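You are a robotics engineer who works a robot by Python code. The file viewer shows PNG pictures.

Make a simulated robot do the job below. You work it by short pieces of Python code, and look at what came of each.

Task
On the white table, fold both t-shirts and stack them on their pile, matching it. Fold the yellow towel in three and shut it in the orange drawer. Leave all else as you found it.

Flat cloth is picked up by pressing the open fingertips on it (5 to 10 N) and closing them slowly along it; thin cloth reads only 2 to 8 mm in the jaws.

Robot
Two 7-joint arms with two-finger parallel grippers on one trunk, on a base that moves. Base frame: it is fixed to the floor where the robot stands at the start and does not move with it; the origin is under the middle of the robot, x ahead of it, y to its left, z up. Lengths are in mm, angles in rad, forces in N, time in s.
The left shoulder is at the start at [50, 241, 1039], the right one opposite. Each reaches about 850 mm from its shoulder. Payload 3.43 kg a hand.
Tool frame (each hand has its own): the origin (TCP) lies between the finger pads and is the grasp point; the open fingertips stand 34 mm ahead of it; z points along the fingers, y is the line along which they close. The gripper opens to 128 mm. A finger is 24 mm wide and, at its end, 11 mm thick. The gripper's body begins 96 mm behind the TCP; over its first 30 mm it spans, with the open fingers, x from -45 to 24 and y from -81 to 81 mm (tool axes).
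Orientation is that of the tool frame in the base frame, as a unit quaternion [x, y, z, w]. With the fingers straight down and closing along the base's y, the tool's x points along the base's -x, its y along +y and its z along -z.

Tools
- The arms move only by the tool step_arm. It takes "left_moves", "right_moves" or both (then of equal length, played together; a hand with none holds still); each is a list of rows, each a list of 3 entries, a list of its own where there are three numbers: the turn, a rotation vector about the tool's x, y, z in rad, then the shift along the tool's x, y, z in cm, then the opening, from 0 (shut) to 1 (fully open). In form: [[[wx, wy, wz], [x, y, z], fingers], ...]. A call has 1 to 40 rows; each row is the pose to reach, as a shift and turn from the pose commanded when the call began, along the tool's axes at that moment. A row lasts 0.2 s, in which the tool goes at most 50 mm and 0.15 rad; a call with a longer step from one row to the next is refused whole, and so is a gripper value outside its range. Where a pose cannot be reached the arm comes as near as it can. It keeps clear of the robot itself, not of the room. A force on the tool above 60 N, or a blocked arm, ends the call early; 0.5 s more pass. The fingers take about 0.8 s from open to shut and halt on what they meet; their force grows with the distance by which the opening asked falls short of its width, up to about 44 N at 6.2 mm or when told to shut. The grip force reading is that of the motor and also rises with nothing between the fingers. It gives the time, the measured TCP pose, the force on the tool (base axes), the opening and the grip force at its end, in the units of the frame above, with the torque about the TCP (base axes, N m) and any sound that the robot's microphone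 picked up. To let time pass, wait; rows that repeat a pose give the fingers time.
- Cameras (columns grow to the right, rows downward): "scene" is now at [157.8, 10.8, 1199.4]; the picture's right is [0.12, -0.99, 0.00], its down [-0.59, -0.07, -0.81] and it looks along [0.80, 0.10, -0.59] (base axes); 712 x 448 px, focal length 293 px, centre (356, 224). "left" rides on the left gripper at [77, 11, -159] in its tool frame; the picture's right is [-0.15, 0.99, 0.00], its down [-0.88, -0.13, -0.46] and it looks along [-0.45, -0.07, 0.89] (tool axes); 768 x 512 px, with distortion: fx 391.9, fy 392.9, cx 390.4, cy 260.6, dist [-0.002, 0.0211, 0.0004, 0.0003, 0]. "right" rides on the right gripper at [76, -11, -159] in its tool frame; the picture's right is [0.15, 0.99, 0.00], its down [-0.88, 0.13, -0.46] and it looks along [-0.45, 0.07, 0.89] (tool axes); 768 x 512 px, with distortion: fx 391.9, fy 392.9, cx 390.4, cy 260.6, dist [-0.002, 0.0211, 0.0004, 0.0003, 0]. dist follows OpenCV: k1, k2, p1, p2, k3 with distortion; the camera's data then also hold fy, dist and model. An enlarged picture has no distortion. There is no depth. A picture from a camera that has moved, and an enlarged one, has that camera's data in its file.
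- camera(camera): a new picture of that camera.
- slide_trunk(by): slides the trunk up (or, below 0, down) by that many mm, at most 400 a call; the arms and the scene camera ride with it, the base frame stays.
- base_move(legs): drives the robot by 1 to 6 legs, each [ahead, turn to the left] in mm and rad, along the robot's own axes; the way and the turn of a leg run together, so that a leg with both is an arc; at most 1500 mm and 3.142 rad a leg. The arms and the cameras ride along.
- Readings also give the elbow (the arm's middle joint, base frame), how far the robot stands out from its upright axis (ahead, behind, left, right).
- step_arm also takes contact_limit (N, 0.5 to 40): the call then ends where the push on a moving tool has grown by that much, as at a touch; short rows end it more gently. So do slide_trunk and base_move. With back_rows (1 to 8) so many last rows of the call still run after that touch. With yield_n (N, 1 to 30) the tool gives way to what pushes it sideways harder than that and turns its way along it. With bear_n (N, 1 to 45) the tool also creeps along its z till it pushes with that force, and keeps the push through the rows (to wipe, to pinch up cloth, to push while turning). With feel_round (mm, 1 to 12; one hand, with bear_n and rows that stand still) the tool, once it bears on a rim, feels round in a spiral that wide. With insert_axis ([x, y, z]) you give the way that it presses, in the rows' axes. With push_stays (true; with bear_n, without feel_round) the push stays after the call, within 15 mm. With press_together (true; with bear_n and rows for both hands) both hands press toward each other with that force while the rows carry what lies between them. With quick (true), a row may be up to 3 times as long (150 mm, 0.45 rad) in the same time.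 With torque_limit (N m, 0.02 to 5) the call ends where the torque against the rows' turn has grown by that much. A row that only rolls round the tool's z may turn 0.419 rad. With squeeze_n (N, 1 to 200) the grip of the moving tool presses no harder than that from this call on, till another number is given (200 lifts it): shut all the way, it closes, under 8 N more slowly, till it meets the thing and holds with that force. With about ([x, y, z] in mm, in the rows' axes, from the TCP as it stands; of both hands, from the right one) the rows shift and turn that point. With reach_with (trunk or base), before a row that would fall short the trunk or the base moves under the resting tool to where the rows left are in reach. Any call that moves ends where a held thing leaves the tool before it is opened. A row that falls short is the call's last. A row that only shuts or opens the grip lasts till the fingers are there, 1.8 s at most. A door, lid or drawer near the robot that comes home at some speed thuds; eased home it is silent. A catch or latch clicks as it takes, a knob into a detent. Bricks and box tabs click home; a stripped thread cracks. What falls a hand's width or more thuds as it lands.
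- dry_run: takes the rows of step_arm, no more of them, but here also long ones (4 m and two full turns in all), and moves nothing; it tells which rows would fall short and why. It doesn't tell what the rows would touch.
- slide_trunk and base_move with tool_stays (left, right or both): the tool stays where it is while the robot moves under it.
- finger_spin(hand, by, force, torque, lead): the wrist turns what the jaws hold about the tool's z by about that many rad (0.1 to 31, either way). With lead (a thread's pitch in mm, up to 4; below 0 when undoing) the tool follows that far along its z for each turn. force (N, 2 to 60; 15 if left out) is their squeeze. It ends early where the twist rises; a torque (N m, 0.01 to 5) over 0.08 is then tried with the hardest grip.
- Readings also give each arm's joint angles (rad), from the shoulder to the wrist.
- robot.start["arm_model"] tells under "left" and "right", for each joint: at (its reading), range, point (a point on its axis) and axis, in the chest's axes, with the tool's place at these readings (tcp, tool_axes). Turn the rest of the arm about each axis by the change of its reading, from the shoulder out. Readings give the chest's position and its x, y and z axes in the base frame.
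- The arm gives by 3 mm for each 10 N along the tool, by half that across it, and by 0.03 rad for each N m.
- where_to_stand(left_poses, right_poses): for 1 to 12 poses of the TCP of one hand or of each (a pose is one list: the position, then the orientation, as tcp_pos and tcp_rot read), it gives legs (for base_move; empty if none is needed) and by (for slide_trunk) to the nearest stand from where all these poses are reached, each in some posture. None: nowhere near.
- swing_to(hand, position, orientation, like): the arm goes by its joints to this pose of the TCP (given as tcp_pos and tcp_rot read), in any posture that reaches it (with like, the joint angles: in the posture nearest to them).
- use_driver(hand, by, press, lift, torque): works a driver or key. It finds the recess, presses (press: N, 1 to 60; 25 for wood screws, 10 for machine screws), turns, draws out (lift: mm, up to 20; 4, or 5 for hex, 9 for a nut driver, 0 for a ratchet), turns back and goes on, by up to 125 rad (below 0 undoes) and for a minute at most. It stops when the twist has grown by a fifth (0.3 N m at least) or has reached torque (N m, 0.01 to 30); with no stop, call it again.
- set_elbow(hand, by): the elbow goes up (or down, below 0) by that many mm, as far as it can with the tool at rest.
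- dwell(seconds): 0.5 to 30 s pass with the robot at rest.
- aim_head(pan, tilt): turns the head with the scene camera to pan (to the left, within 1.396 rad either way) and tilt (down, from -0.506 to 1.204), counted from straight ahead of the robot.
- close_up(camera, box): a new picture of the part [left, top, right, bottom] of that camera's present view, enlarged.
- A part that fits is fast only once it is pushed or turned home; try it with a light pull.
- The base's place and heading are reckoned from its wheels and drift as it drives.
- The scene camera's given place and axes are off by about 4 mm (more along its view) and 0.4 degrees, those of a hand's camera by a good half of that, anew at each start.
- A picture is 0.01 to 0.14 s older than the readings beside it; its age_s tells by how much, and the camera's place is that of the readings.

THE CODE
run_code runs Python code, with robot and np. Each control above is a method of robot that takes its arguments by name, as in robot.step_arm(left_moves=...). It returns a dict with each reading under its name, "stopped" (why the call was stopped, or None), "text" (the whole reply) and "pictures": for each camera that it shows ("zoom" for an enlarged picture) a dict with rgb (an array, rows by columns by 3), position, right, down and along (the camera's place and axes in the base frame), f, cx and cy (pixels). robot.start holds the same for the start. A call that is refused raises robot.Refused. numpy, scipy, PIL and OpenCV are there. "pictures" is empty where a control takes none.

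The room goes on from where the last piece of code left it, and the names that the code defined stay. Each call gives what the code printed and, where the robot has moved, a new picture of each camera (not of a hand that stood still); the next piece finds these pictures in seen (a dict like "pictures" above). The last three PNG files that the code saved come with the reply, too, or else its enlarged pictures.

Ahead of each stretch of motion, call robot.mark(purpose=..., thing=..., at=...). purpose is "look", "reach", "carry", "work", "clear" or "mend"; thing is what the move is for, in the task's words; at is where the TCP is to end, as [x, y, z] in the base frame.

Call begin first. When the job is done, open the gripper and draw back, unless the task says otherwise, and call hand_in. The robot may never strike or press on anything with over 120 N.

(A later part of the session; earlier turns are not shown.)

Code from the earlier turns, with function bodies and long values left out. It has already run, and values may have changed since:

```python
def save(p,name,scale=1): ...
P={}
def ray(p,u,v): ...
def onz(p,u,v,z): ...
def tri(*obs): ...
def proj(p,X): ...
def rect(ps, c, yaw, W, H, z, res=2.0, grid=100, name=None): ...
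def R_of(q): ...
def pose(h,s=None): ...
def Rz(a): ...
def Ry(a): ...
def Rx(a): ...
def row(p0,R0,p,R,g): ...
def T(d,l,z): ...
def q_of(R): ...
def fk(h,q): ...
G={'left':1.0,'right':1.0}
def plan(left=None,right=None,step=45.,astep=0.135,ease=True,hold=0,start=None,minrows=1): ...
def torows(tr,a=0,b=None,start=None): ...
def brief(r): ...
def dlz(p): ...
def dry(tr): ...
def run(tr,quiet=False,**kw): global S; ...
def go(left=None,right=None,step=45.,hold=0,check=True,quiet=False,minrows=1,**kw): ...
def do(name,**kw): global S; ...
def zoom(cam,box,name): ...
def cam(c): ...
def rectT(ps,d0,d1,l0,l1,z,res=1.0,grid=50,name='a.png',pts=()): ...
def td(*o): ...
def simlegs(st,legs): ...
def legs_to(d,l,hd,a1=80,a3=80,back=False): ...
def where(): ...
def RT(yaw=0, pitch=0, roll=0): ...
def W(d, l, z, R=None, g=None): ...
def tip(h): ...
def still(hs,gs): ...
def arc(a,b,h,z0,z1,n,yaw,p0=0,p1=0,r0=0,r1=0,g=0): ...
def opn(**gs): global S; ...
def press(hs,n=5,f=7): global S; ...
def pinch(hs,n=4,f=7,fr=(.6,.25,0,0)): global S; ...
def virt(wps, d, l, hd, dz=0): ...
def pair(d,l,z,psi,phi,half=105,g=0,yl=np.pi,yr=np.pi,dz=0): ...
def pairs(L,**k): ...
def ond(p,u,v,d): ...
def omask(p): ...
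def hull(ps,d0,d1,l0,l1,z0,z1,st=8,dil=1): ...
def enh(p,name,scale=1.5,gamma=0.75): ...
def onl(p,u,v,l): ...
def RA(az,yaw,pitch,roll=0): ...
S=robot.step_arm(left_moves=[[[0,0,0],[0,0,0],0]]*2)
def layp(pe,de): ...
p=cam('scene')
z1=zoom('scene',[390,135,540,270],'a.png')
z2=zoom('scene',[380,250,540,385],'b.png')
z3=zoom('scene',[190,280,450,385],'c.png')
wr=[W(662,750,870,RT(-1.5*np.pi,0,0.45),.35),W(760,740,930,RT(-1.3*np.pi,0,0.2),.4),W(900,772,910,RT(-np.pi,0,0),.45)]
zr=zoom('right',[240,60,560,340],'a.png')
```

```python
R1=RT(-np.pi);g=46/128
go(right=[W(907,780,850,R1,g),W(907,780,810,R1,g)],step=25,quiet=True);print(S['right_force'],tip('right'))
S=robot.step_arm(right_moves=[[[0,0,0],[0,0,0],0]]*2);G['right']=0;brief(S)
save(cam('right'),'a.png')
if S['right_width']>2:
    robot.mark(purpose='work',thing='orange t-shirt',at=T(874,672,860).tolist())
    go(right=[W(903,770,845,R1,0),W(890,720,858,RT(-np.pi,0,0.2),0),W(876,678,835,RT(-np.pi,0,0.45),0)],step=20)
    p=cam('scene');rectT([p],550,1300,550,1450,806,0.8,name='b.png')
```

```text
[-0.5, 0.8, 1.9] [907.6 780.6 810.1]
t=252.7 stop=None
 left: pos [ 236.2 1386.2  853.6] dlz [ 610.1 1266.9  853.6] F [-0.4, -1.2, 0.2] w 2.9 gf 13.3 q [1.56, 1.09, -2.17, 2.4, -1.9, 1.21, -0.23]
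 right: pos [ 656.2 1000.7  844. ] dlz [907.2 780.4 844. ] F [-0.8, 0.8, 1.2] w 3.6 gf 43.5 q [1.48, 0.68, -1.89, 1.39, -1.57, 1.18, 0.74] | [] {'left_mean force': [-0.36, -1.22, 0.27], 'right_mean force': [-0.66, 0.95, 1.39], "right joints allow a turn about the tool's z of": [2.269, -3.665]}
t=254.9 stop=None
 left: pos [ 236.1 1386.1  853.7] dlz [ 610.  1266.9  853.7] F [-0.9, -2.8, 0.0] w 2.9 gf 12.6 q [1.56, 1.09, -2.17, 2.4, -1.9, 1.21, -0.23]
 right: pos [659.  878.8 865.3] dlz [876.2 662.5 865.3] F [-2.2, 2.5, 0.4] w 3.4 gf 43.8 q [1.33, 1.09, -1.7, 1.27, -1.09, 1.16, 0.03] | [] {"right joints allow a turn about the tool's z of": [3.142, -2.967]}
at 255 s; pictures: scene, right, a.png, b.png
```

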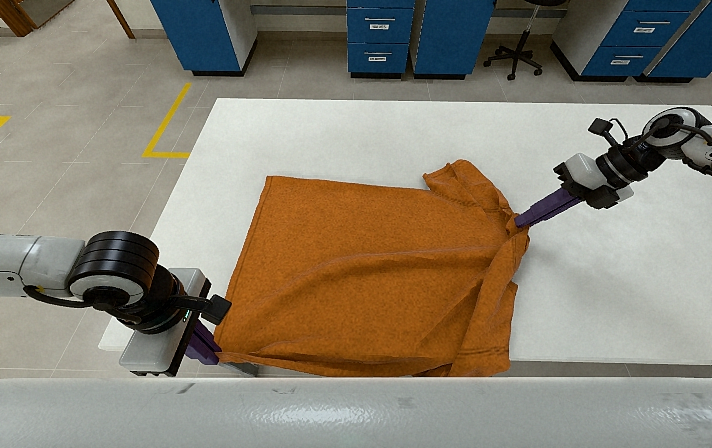

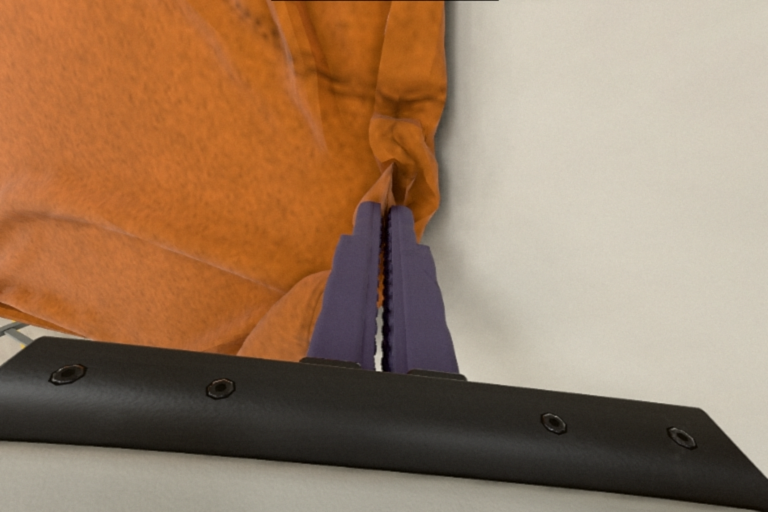

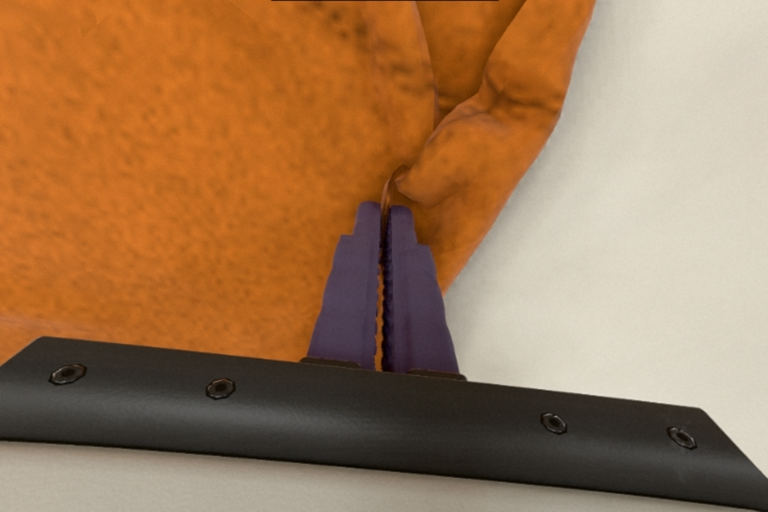

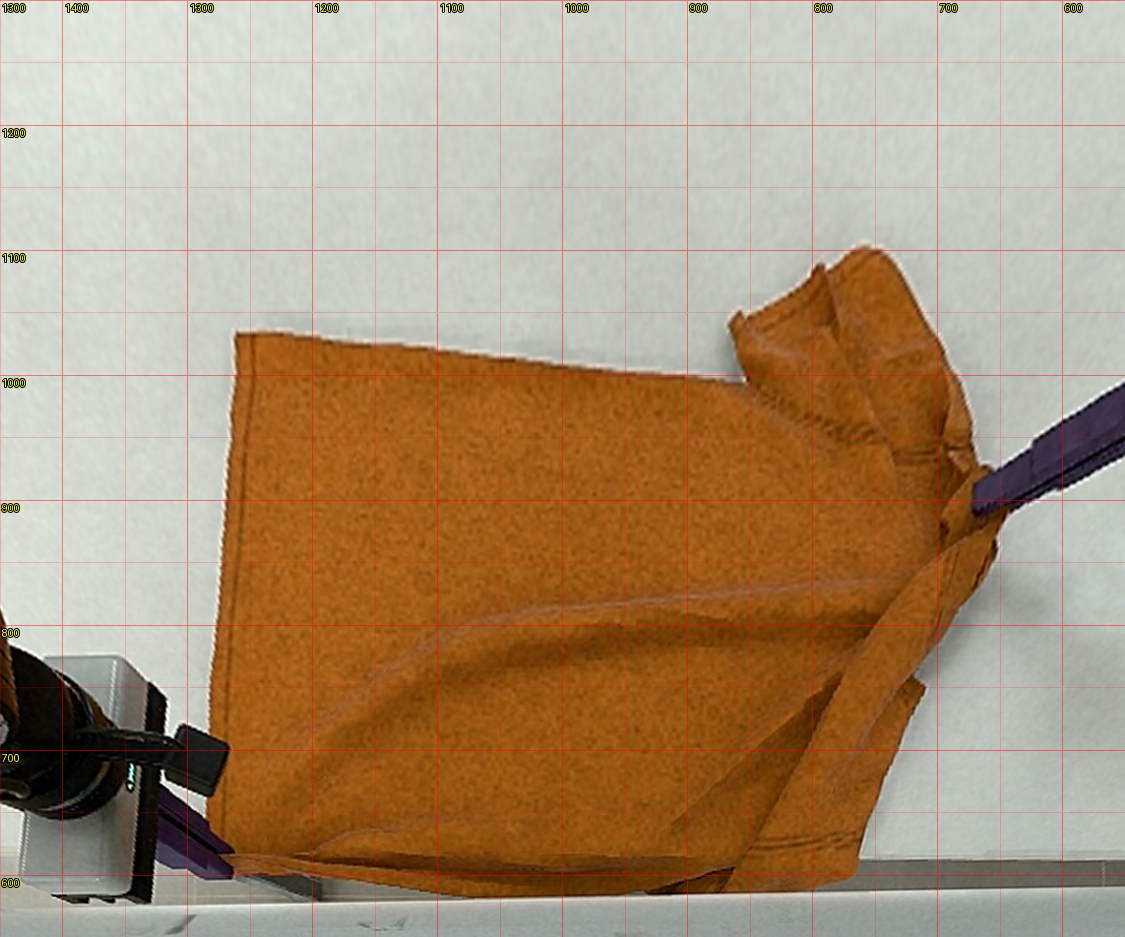

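```python
robot.mark(purpose='reach',thing='orange t-shirt',at=T(700,765,900).tolist())
go(right=[W(878,668,822,RT(-np.pi,0,0.55),0)],minrows=2,quiet=True)
opn(right=.32)
go(right=[W(872,640,850,RT(-np.pi,0,0.5),.32),W(780,700,895,RT(-np.pi,0,0.2),.32),W(705,762,880,RT(-np.pi,0,0),.32)],step=38)
P['r22']=cam('right');P['s22']=cam('scene')
rectT([P['s22']],550,1300,550,1450,806,0.8,name='b.png')
rectT([P['r22']],560,900,620,950,812,0.35,name='a.png')
```

```text
t=259.9 stop=None
 left: pos [ 236.3 1386.   853.6] dlz [ 610.1 1266.7  853.6] F [-1.5, -1.5, 0.3] w 2.9 gf 12.8 q [1.56, 1.09, -2.16, 2.41, -1.9, 1.21, -0.23]
 right: pos [466.5 927.2 914.3] dlz [704.6 762.2 914.3] F [0.2, -0.1, 0.8] w 41.4 gf 0.1 q [1.53, 1.21, -1.81, 2.32, -1.78, 1.38, 1.15] | [] {"right joints allow a turn about the tool's z of": [1.745, -4.189]}
at 260 s; pictures: scene, right, b.png, a.png
```

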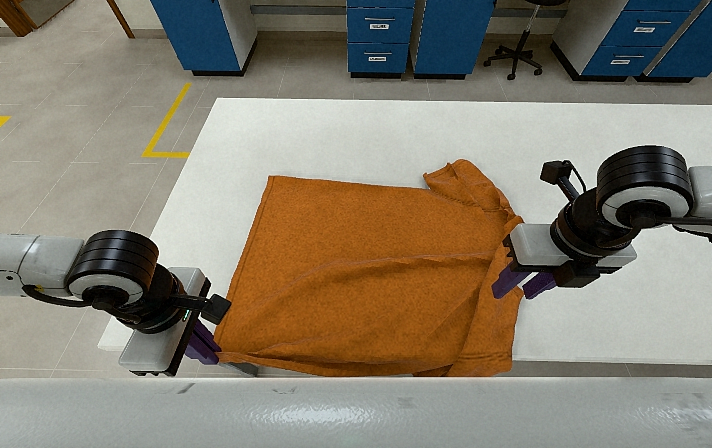

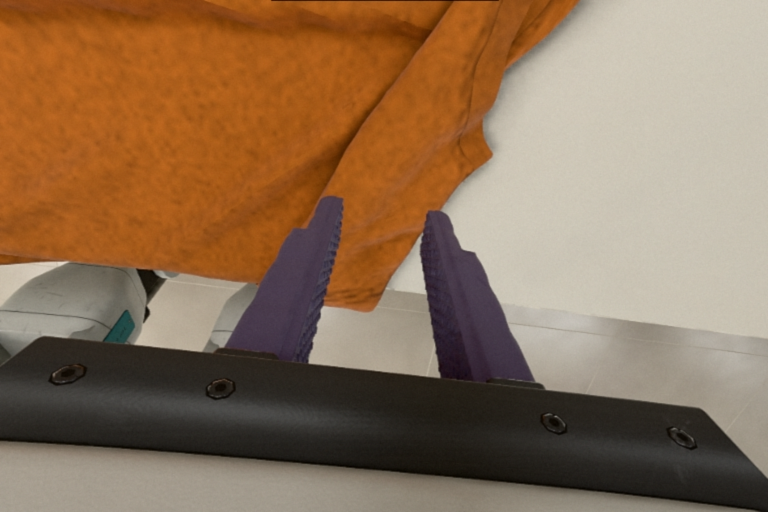

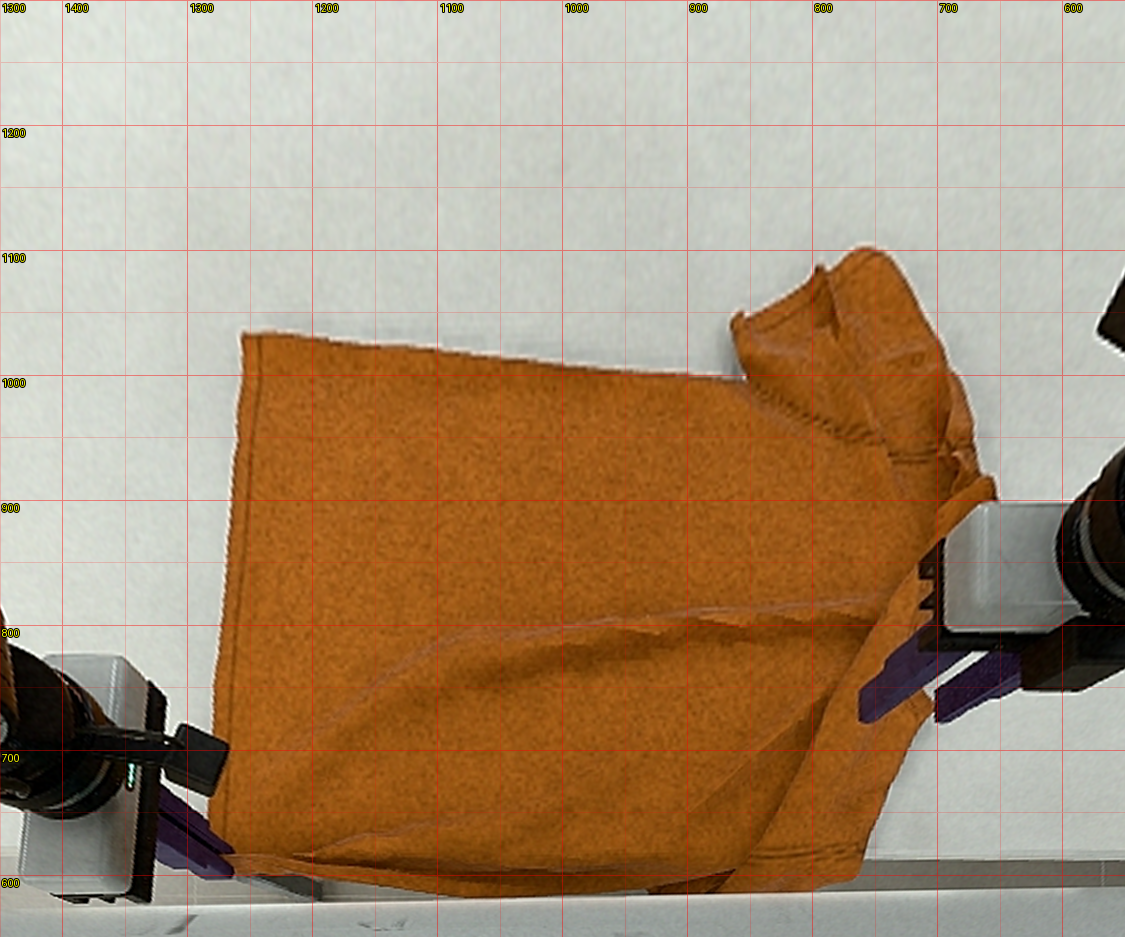

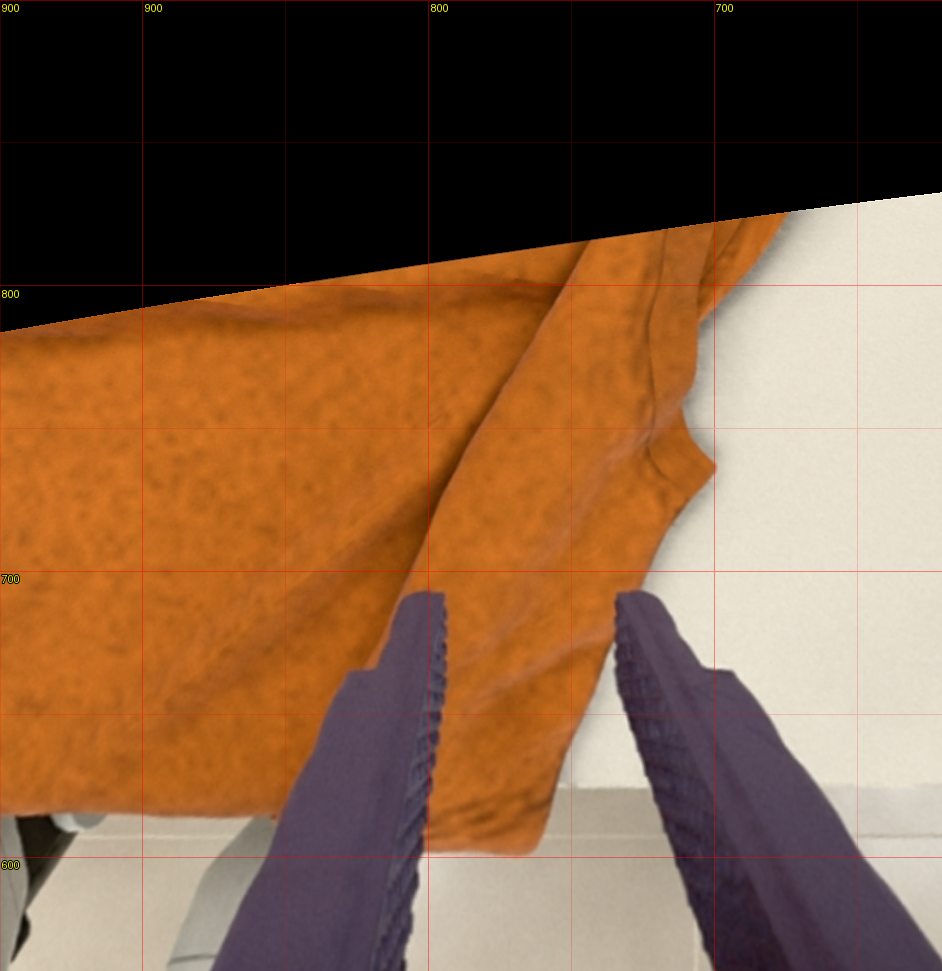

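```python
R1=RT(-np.pi-0.4);g=35/128
go(right=[W(704,750,840,R1,g),W(704,749,808,R1,g)],step=30,quiet=True)
pinch(['right'],n=5,fr=(.5,0,0))
if S['right_width']>2:
    robot.mark(purpose='work',thing='orange t-shirt',at=T(700,695,870).tolist())
    go(right=[W(704,742,835,R1,0),W(700,700,845,RT(-np.pi-0.3,0,0.3),0)],step=15)
    p=cam('scene');rectT([p],550,1300,550,1450,806,0.8,name='b.png')
```

```text
t=268.6 stop=None
 left: pos [ 236.2 1386.2  853.6] dlz [ 610.1 1266.9  853.6] F [-2.9, -0.6, -1.1] w 2.9 gf 13.0 q [1.56, 1.08, -2.17, 2.4, -1.9, 1.21, -0.23]
 right: pos [470.1 914.6 840.4] dlz [704.5 749.1 840.4] F [-1.2, 0.6, 6.8] w 5.7 gf 5.5 q [1.37, 1.18, -1.91, 2.21, -1.96, 1.21, 1.53] | [] {'left_mean force': [-2.92, -0.65, -1.14], 'right_mean force': [-1.1, 0.49, 6.49], "right joints allow a turn about the tool's z of": [1.396, -4.538]}
[array([704.4, 749. , 806.4])]
t=270.7 stop=None
 left: pos [ 236.3 1386.1  853.6] dlz [ 610.2 1266.8  853.6] F [-3.0, -0.7, -1.1] w 2.9 gf 13.0 q [1.56, 1.08, -2.17, 2.4, -1.9, 1.21, -0.23]
 right: pos [481.6 856.2 874.9] dlz [699.5 689.8 874.9] F [-1.3, 0.2, -0.8] w 3.4 gf 43.9 q [1.4, 1.56, -1.84, 2.12, -1.54, 1.03, 0.81] | [] {"right joints allow a turn about the tool's z of": [2.094, -3.665]}
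at 271 s; pictures: scene, right, b.png
```

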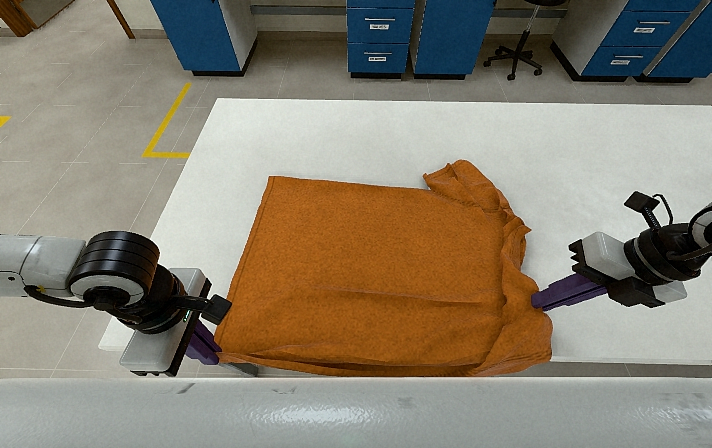

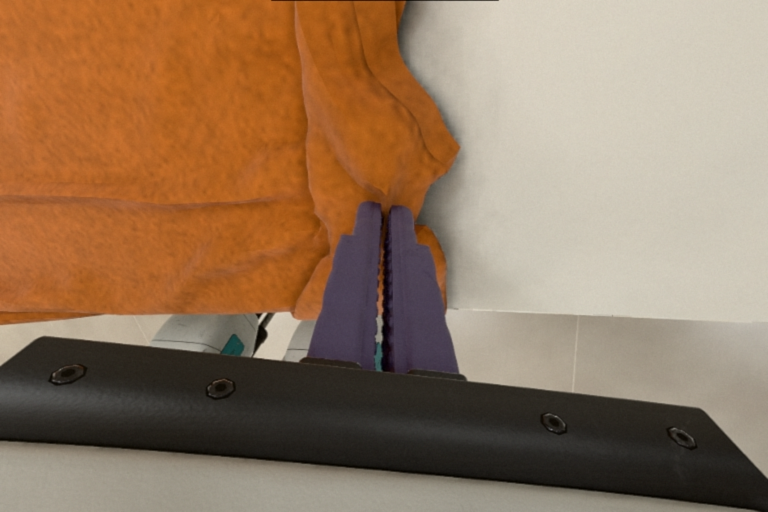

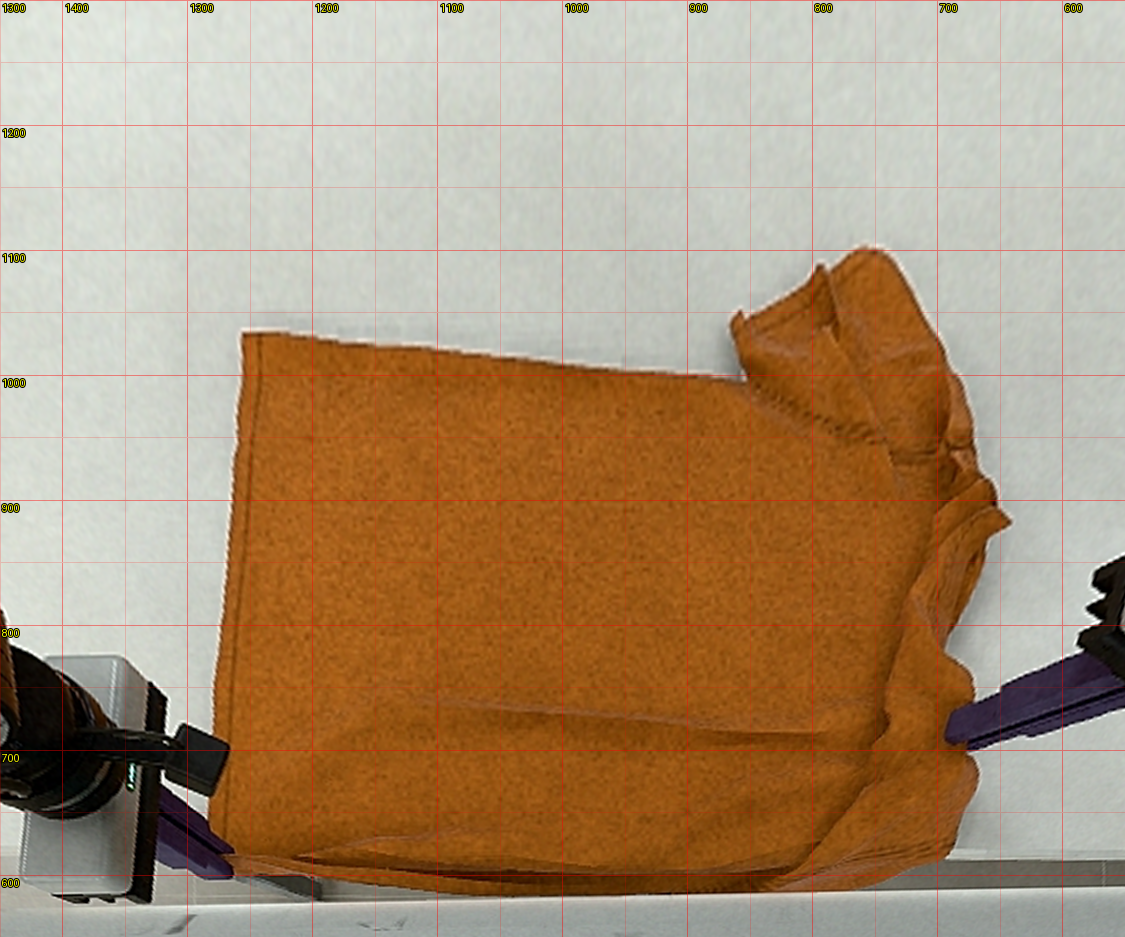

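```python
go(right=[W(695,635,845,RT(-np.pi-0.3,0,0.45),0)],step=10,contact_limit=5)
print(tip('right'))
p=cam('scene');rectT([p],550,1300,550,1450,806,0.8,name='b.png')
z1=zoom('scene',[440,190,600,385],'a.png');enh(z1,'a.png',2)
```

```text
t=275.5 stop=None
 left: pos [ 236.6 1385.6  853.6] dlz [ 610.3 1266.3  853.6] F [-2.2, -2.5, -1.0] w 2.9 gf 13.1 q [1.56, 1.09, -2.17, 2.4, -1.9, 1.21, -0.23]
 right: pos [496.4 788.4 875.7] dlz [694.9 620.5 875.7] F [-2.5, 4.2, -0.2] w 3.4 gf 44.1 q [1.37, 1.66, -1.83, 1.86, -1.2, 1.07, 0.32] | [] {"right joints allow a turn about the tool's z of": [2.618, -3.316]}
[694.8 635.2 845.1]
at 276 s; pictures: scene, right, b.png, a.png
```

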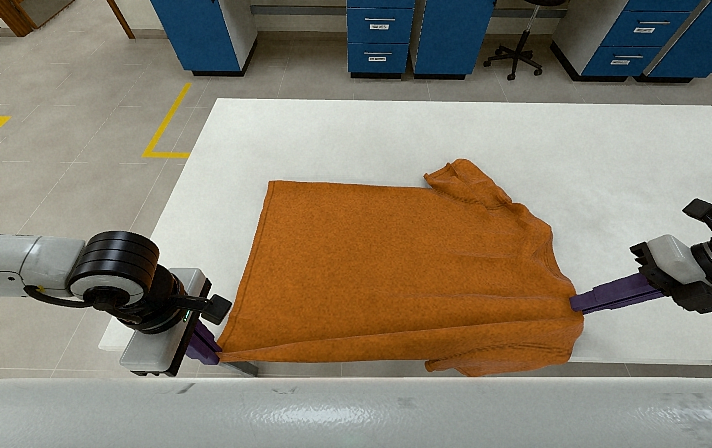

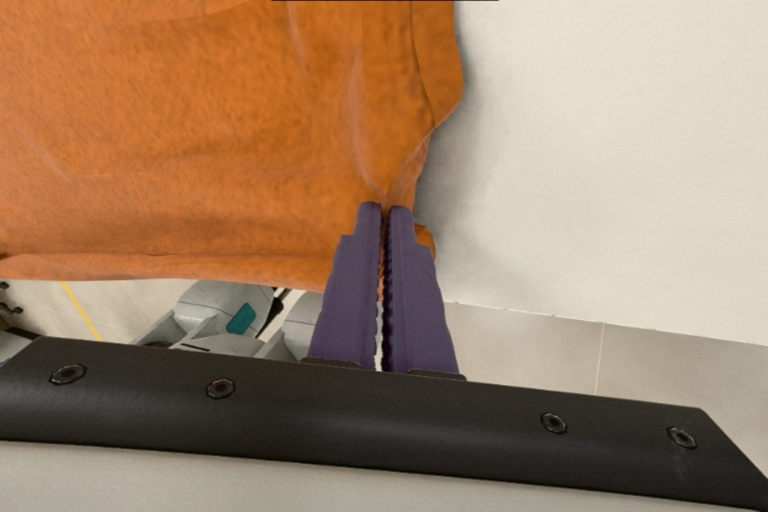

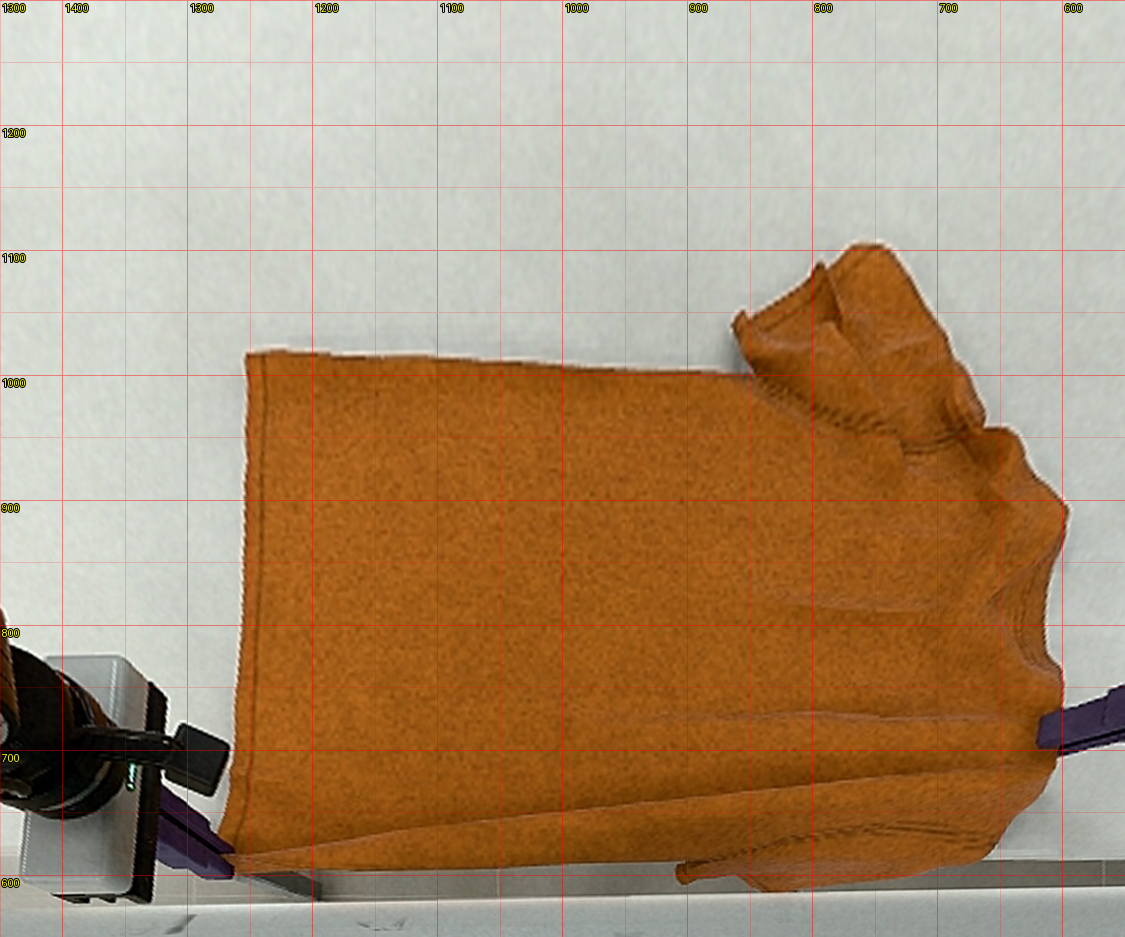

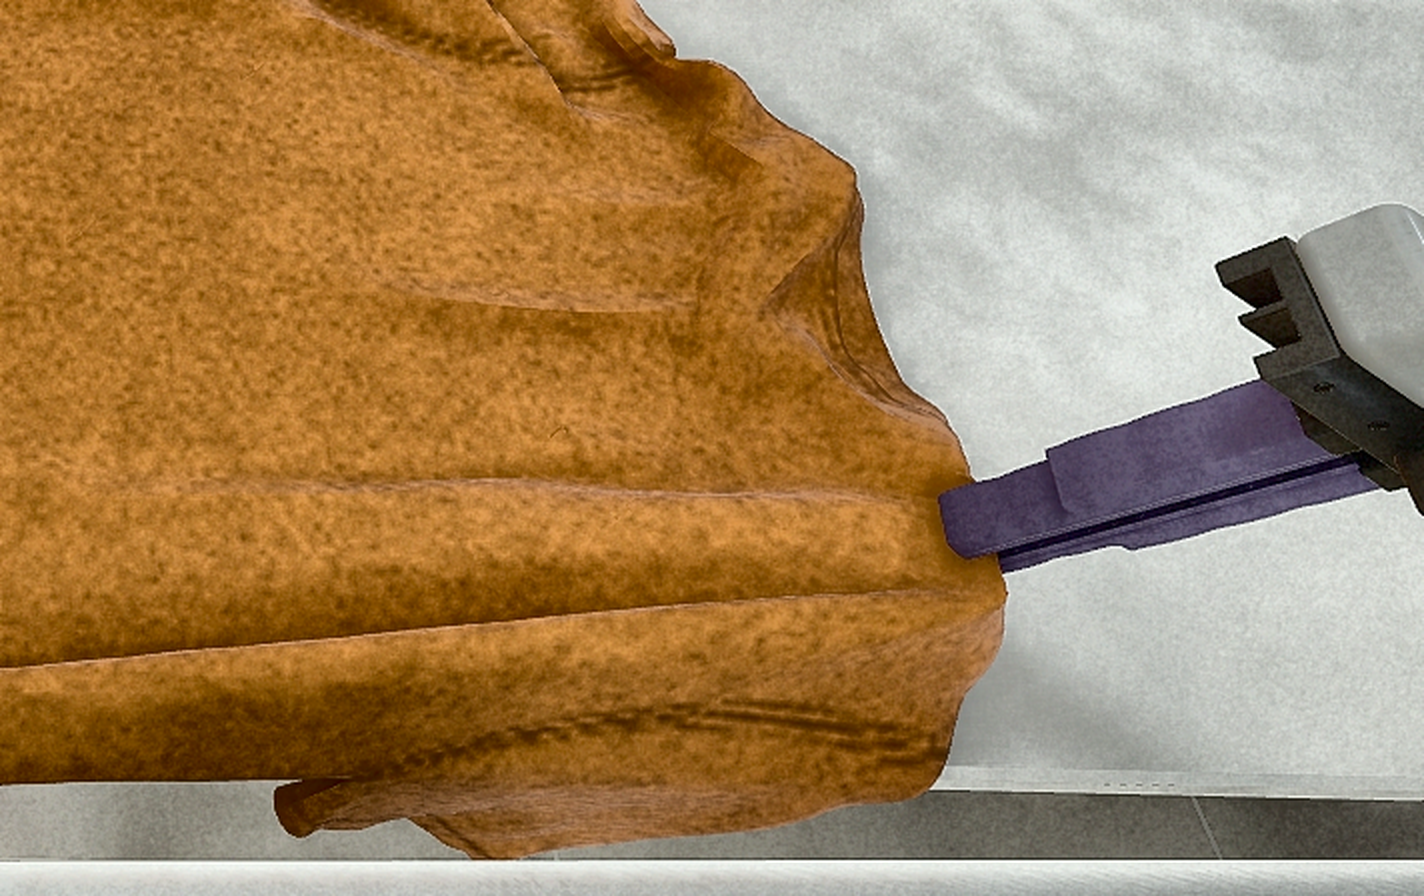

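```python
robot.mark(purpose='clear',thing='orange t-shirt',at=T(700,640,900).tolist())
go(right=[W(695,640,818,RT(-np.pi-0.3,0,0.5),0)],step=15,quiet=True)
opn(left=.25,right=.28)
wl=[W(605,1270,870,RT(0.5*np.pi,-0.15),.25),W(800,1260,920,RT(0.5*np.pi,0),.25),W(985,1232,885,RT(0.5*np.pi,0),.25)]
wr=[W(690,615,860,RT(-np.pi-0.25,0,0.45),.28),W(870,670,920,RT(-np.pi-0.1,0.1,0.2),.28),W(1060,755,885,RT(-np.pi,0.3,0),.28)]
robot.mark(purpose='reach',thing='orange t-shirt',at=wl[-1][0].tolist())
go(left=wl,right=wr)
P['r23']=cam('right');P['s23']=cam('scene');P['l23']=cam('left')
rectT([P['s23']],550,1300,550,1450,806,0.8,name='b.png')
rectT([P['r23']],900,1160,620,920,808,0.35,name='a.png')
rectT([P['l23']],900,1100,1120,1320,805,0.35,name='c.png')
```

```text
t=281.5 stop=None
 left: pos [ 606.3 1455.4  917.8] dlz [ 984.9 1231.2  917.8] F [-2.2, 0.4, -0.3] w 31.9 gf 0.1 q [1.56, 0.35, -1.84, 0.91, -1.41, 1.36, -1.05]
 right: pos [ 799.7 1016.1  919.6] dlz [1049.4  755.5  919.6] F [-1.1, -1.4, 0.6] w 36.3 gf 0.1 q [1.49, 0.57, -1.71, 1.02, -1.68, 1.12, 0.52] | [] {"left joints allow a turn about the tool's z of": [1.92, -4.014], "right joints allow a turn about the tool's z of": [2.443, -3.491]}
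at 282 s; pictures: scene, right, left, b.png, a.png, c.png
```

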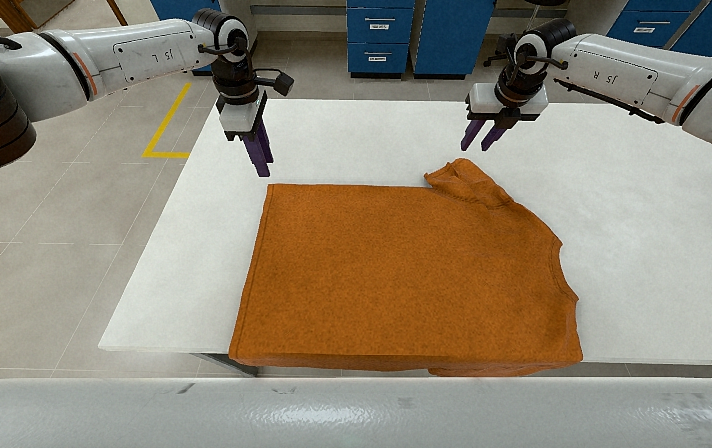

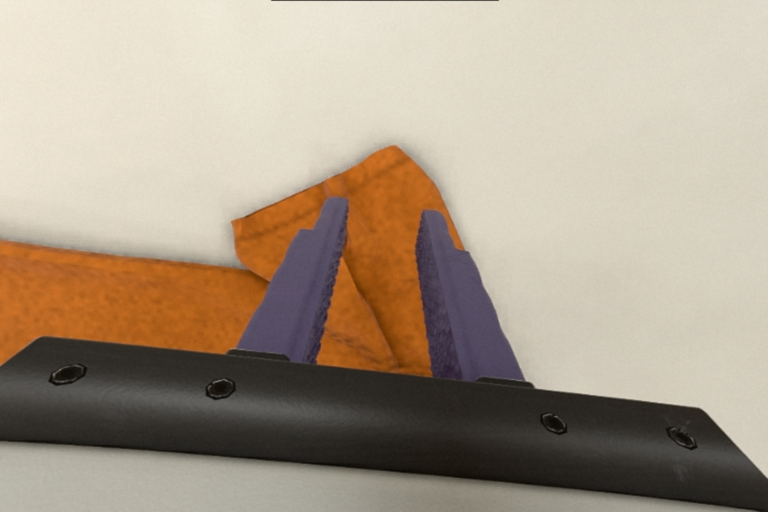

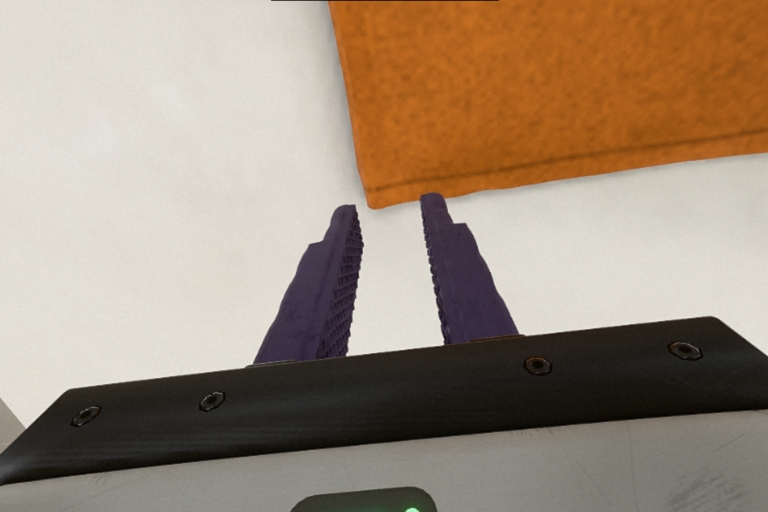

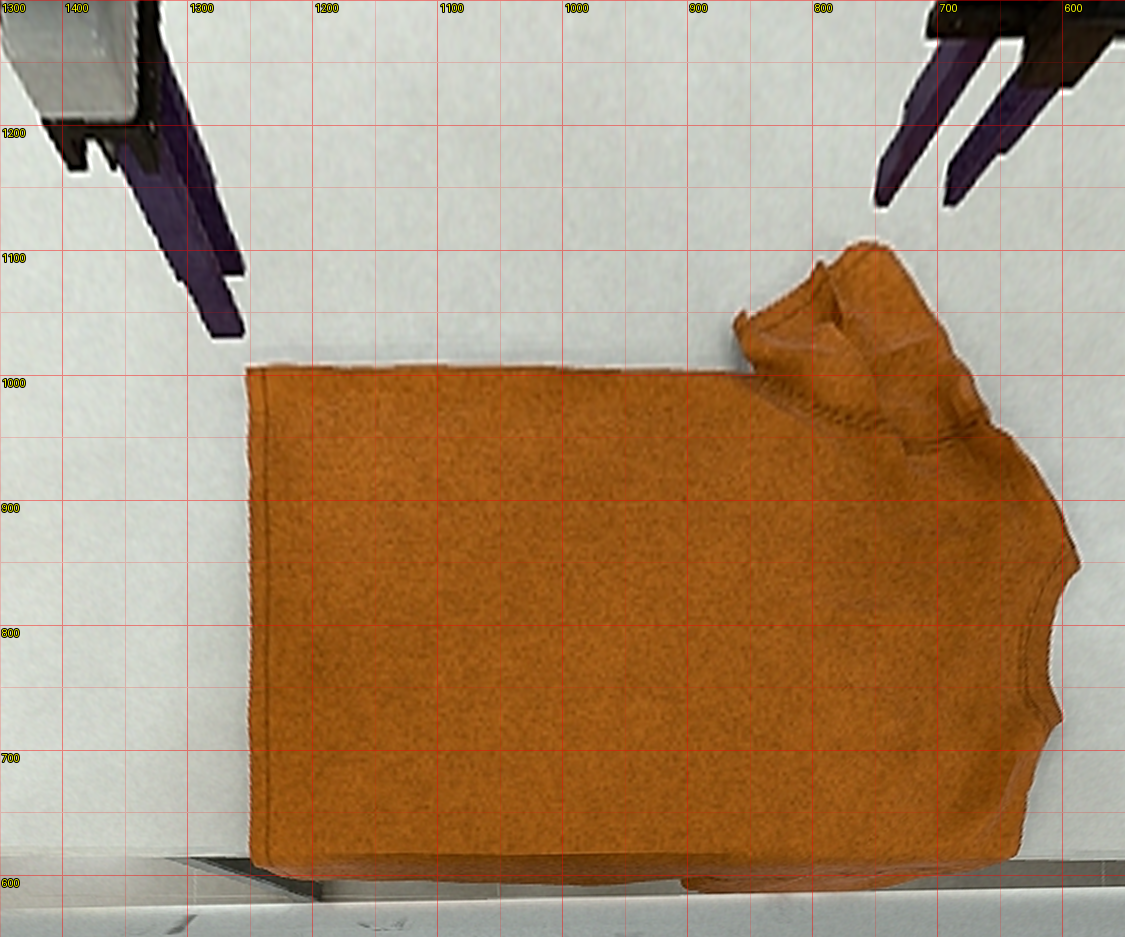

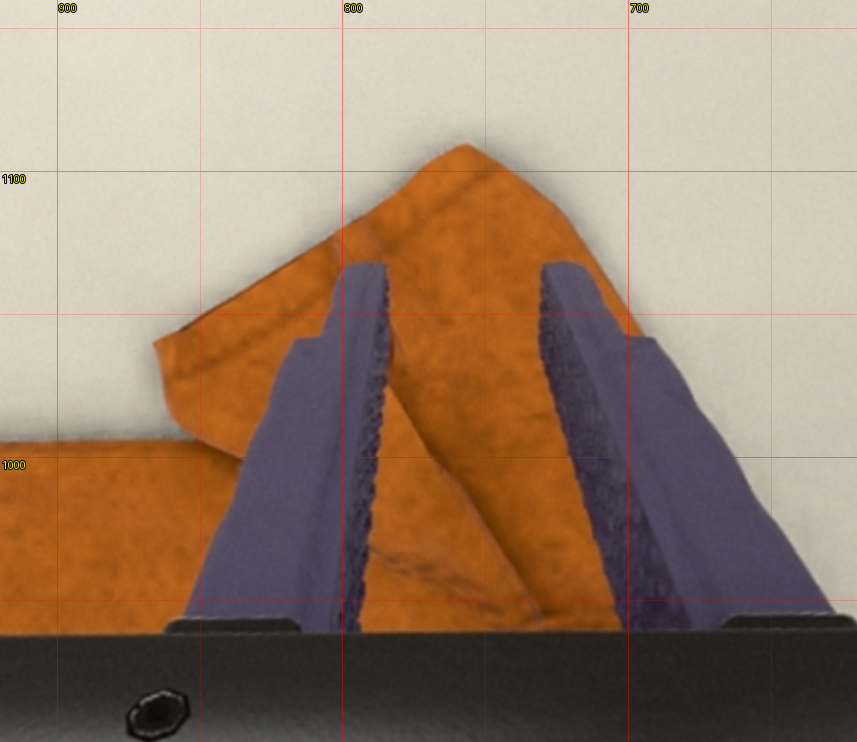

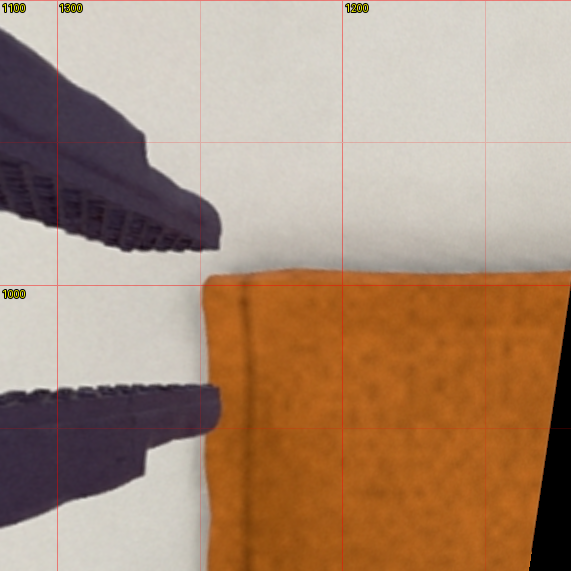

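```python
wl=[W(979,1226,808,RT(0.5*np.pi),.25)];wr=[W(1075,754,812,RT(-np.pi,0.36),.28)]
go(left=wl,right=wr,step=30,quiet=True)
robot.mark(purpose='work',thing='orange t-shirt',at=T(1140,1226,850).tolist())
pinch(['left','right'],n=6,fr=(.5,0,0))
```

```text
t=290.1 stop=None
 left: pos [ 602.9 1448.7  836.7] dlz [ 979.8 1225.7  836.7] F [-2.6, -0.8, 6.6] w 2.5 gf 10.9 q [1.42, 0.3, -1.86, 0.82, -1.45, 1.22, -1.08]
 right: pos [ 818.3 1019.   837.3] dlz [1068.   753.2  837.3] F [-1.1, 0.1, 6.9] w 3.4 gf 38.7 q [1.33, 0.47, -1.71, 0.82, -1.72, 0.91, 0.46] | [] {'left_mean force': [-2.95, -0.55, 6.32], 'right_mean force': [-0.86, 0.29, 5.97], "left joints allow a turn about the tool's z of": [1.92, -4.014], "right joints allow a turn about the tool's z of": [2.443, -3.491]}
[array([ 980. , 1225.4,  802.7]), array([1080.2,  753.3,  805.6])]
at 290 s; pictures: scene, right, left
```

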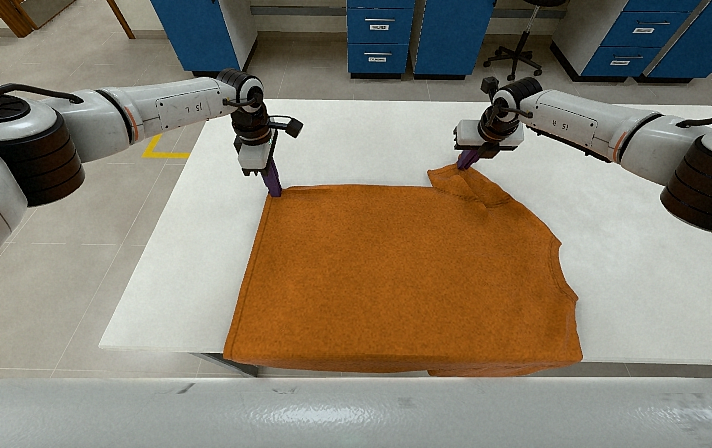

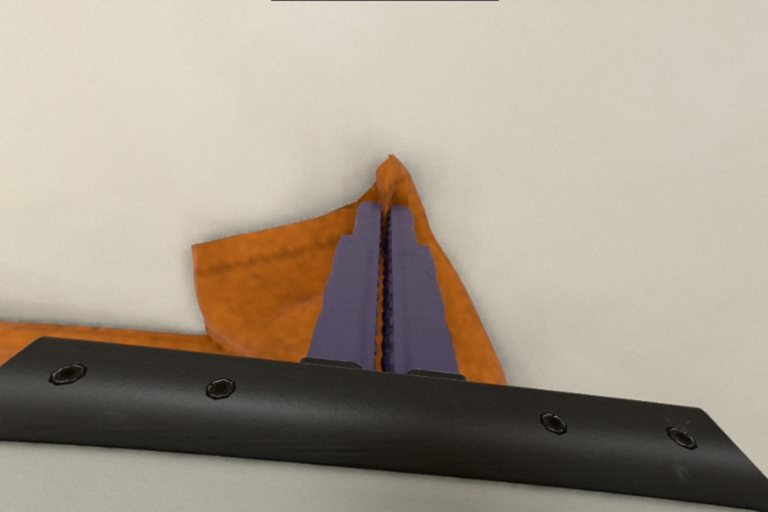

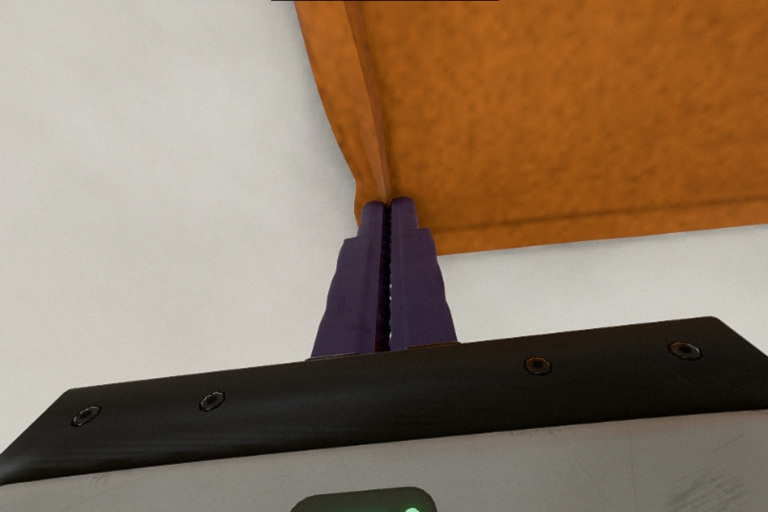

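```python
for pr in (0.7,0.8,0.9,1.0):
    wl=[W(995,1226,816,RT(0.5*np.pi,0.05),0),W(1060,1226,820,RT(0.5*np.pi,0.4),0)];wr=[W(1105,752,820,RT(-np.pi,0.5),0),W(1180,746,828,RT(-np.pi,pr),0)]
    t=dry(plan(left=wl,right=wr,step=25));print(pr,t)
    if 'every' in t:break
go(left=wl,right=wr,step=25,quiet=True)
do('base_move',legs=[[78,0]]);where();print(tip('left'),tip('right'))
p=cam('scene');rectT([p],550,1350,500,1400,806,0.8,name='b.png')
```

```text
0.7 every row is in reach
t=293.3 stop=None
 left: pos [ 739.6 1490.4  845.6] dlz [1122.7 1228.   845.6] F [-2.5, -1.8, -0.4] w 2.5 gf 10.7 q [1.44, 0.37, -1.92, 0.99, -1.73, 0.87, -0.82]
 right: pos [ 979.3 1059.4  847.8] dlz [1233.9  747.5  847.8] F [-0.1, 2.1, 0.7] w 3.4 gf 38.8 q [1.26, 0.29, -1.65, 0.43, -1.77, 0.55, 0.32] | [] {}
 base [158.2, 1111.1, 0.3] chest [155.5, 1110.8, 1222.7] out [800.0, 280.0, 410.0, 360.0] head [0.0, 0.981]
robot d,l,hd [ 459.1 1024.1] 0.02
[1135.6 1228.   814.1] [1255.8  747.2  821.7]
at 294 s; pictures: scene, right, left, b.png
```

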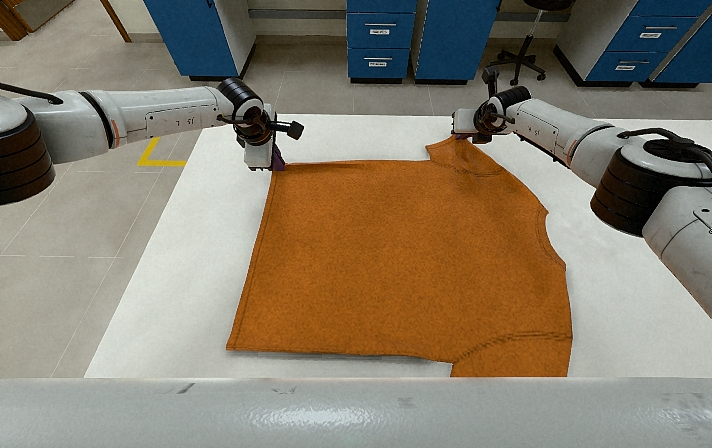

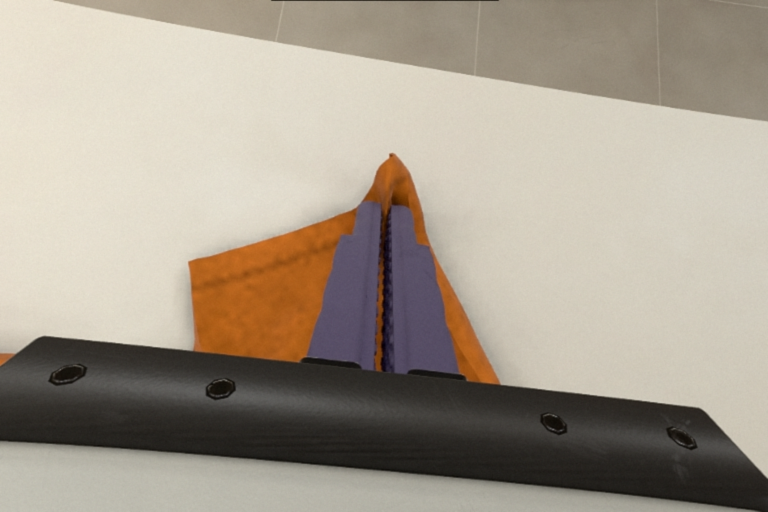

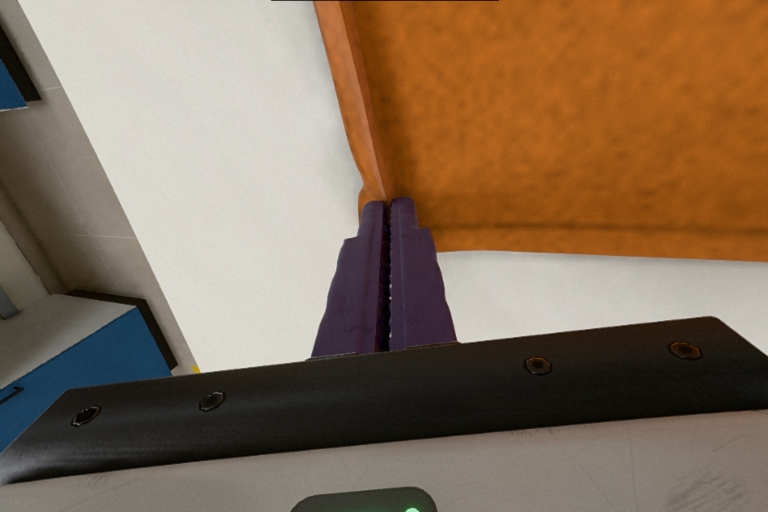

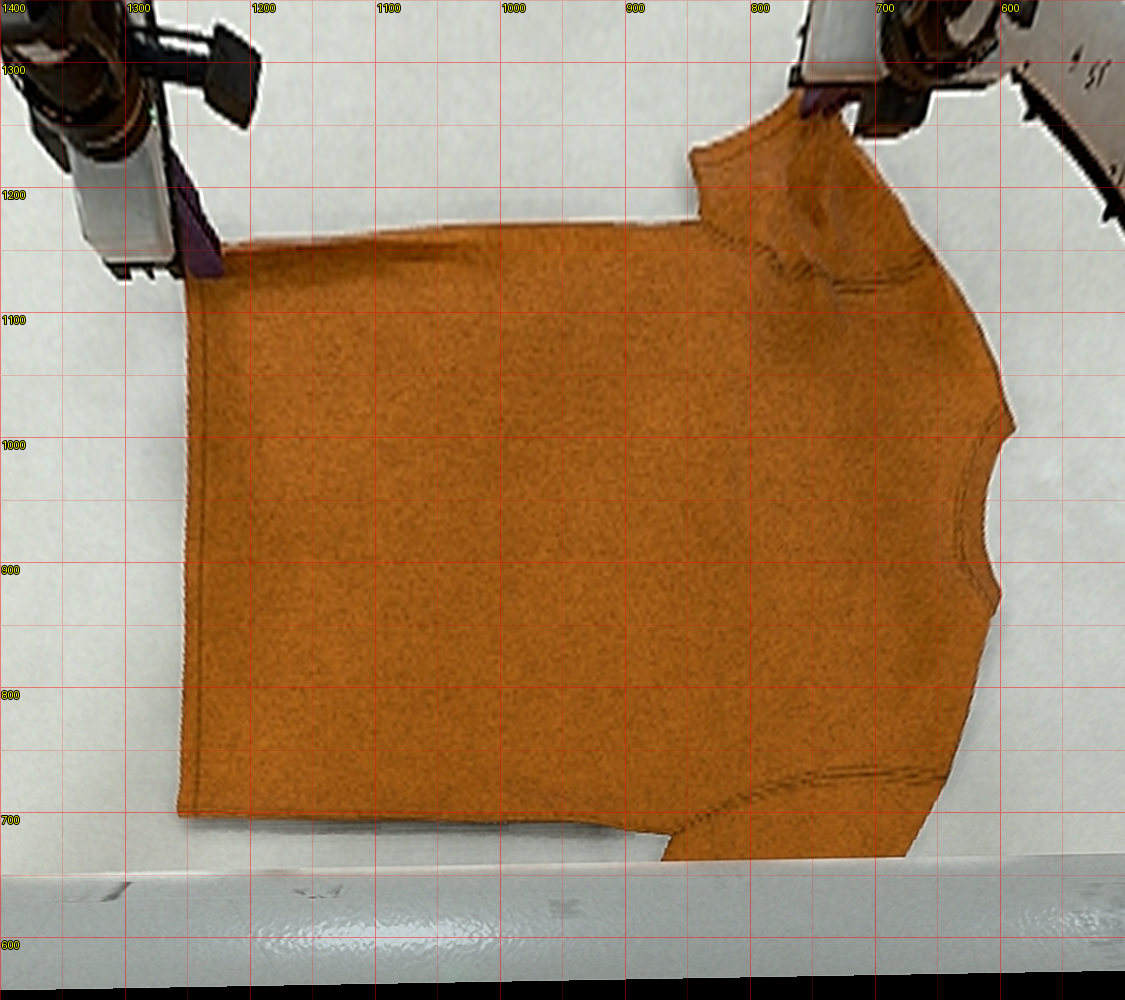

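```python
print(tip('left'), tip('right'), S['left_width'], S['right_width'], G)
ok=False
for pr in (0.9,1.0,1.1):
    wl=[W(1160,1228,816,RT(0.5*np.pi,0.5),0)];wr=[W(1278,747,826,RT(-np.pi,pr),0)]
    t=dry(plan(left=wl,right=wr,step=20));print(pr,t)
    if 'every' in t:ok=True;break
if ok:
    aL=arc((1160,1228),(1044,1226),38,816,820,8,np.pi/2,0.5,0.8)
    aR=arc((1278,747),(982,745),115,826,832,8,-np.pi,pr,1.05)
    t=dry(plan(left=wl+aL,right=wr+aR,step=30));print(t)
    if 'every' in t:
        robot.mark(purpose='work',thing='orange t-shirt',at=aR[-1][0].tolist())
        go(left=wl,right=wr,step=15,quiet=True)
        go(left=aL,right=aR,step=28)
        p=cam('scene');rectT([p],550,1350,500,1400,808,0.8,name='b.png')
```

```text
[1135.6 1228.   814.1] [1255.8  747.2  821.7] 2.5 3.4 {'left': 0.0, 'right': 0.0}
0.9 every row is in reach
right hand would fall short: row 11, 12, 13, 14, 15, 16 (row 11: joint 5 at its end (1 is at the shoulder); short by 27.0 mm and 0.017 rad; another posture of the arm reaches the last pose; with reach_with the robot looks for a place from which the rows are in reach)
at 294 s; pictures: scene
```

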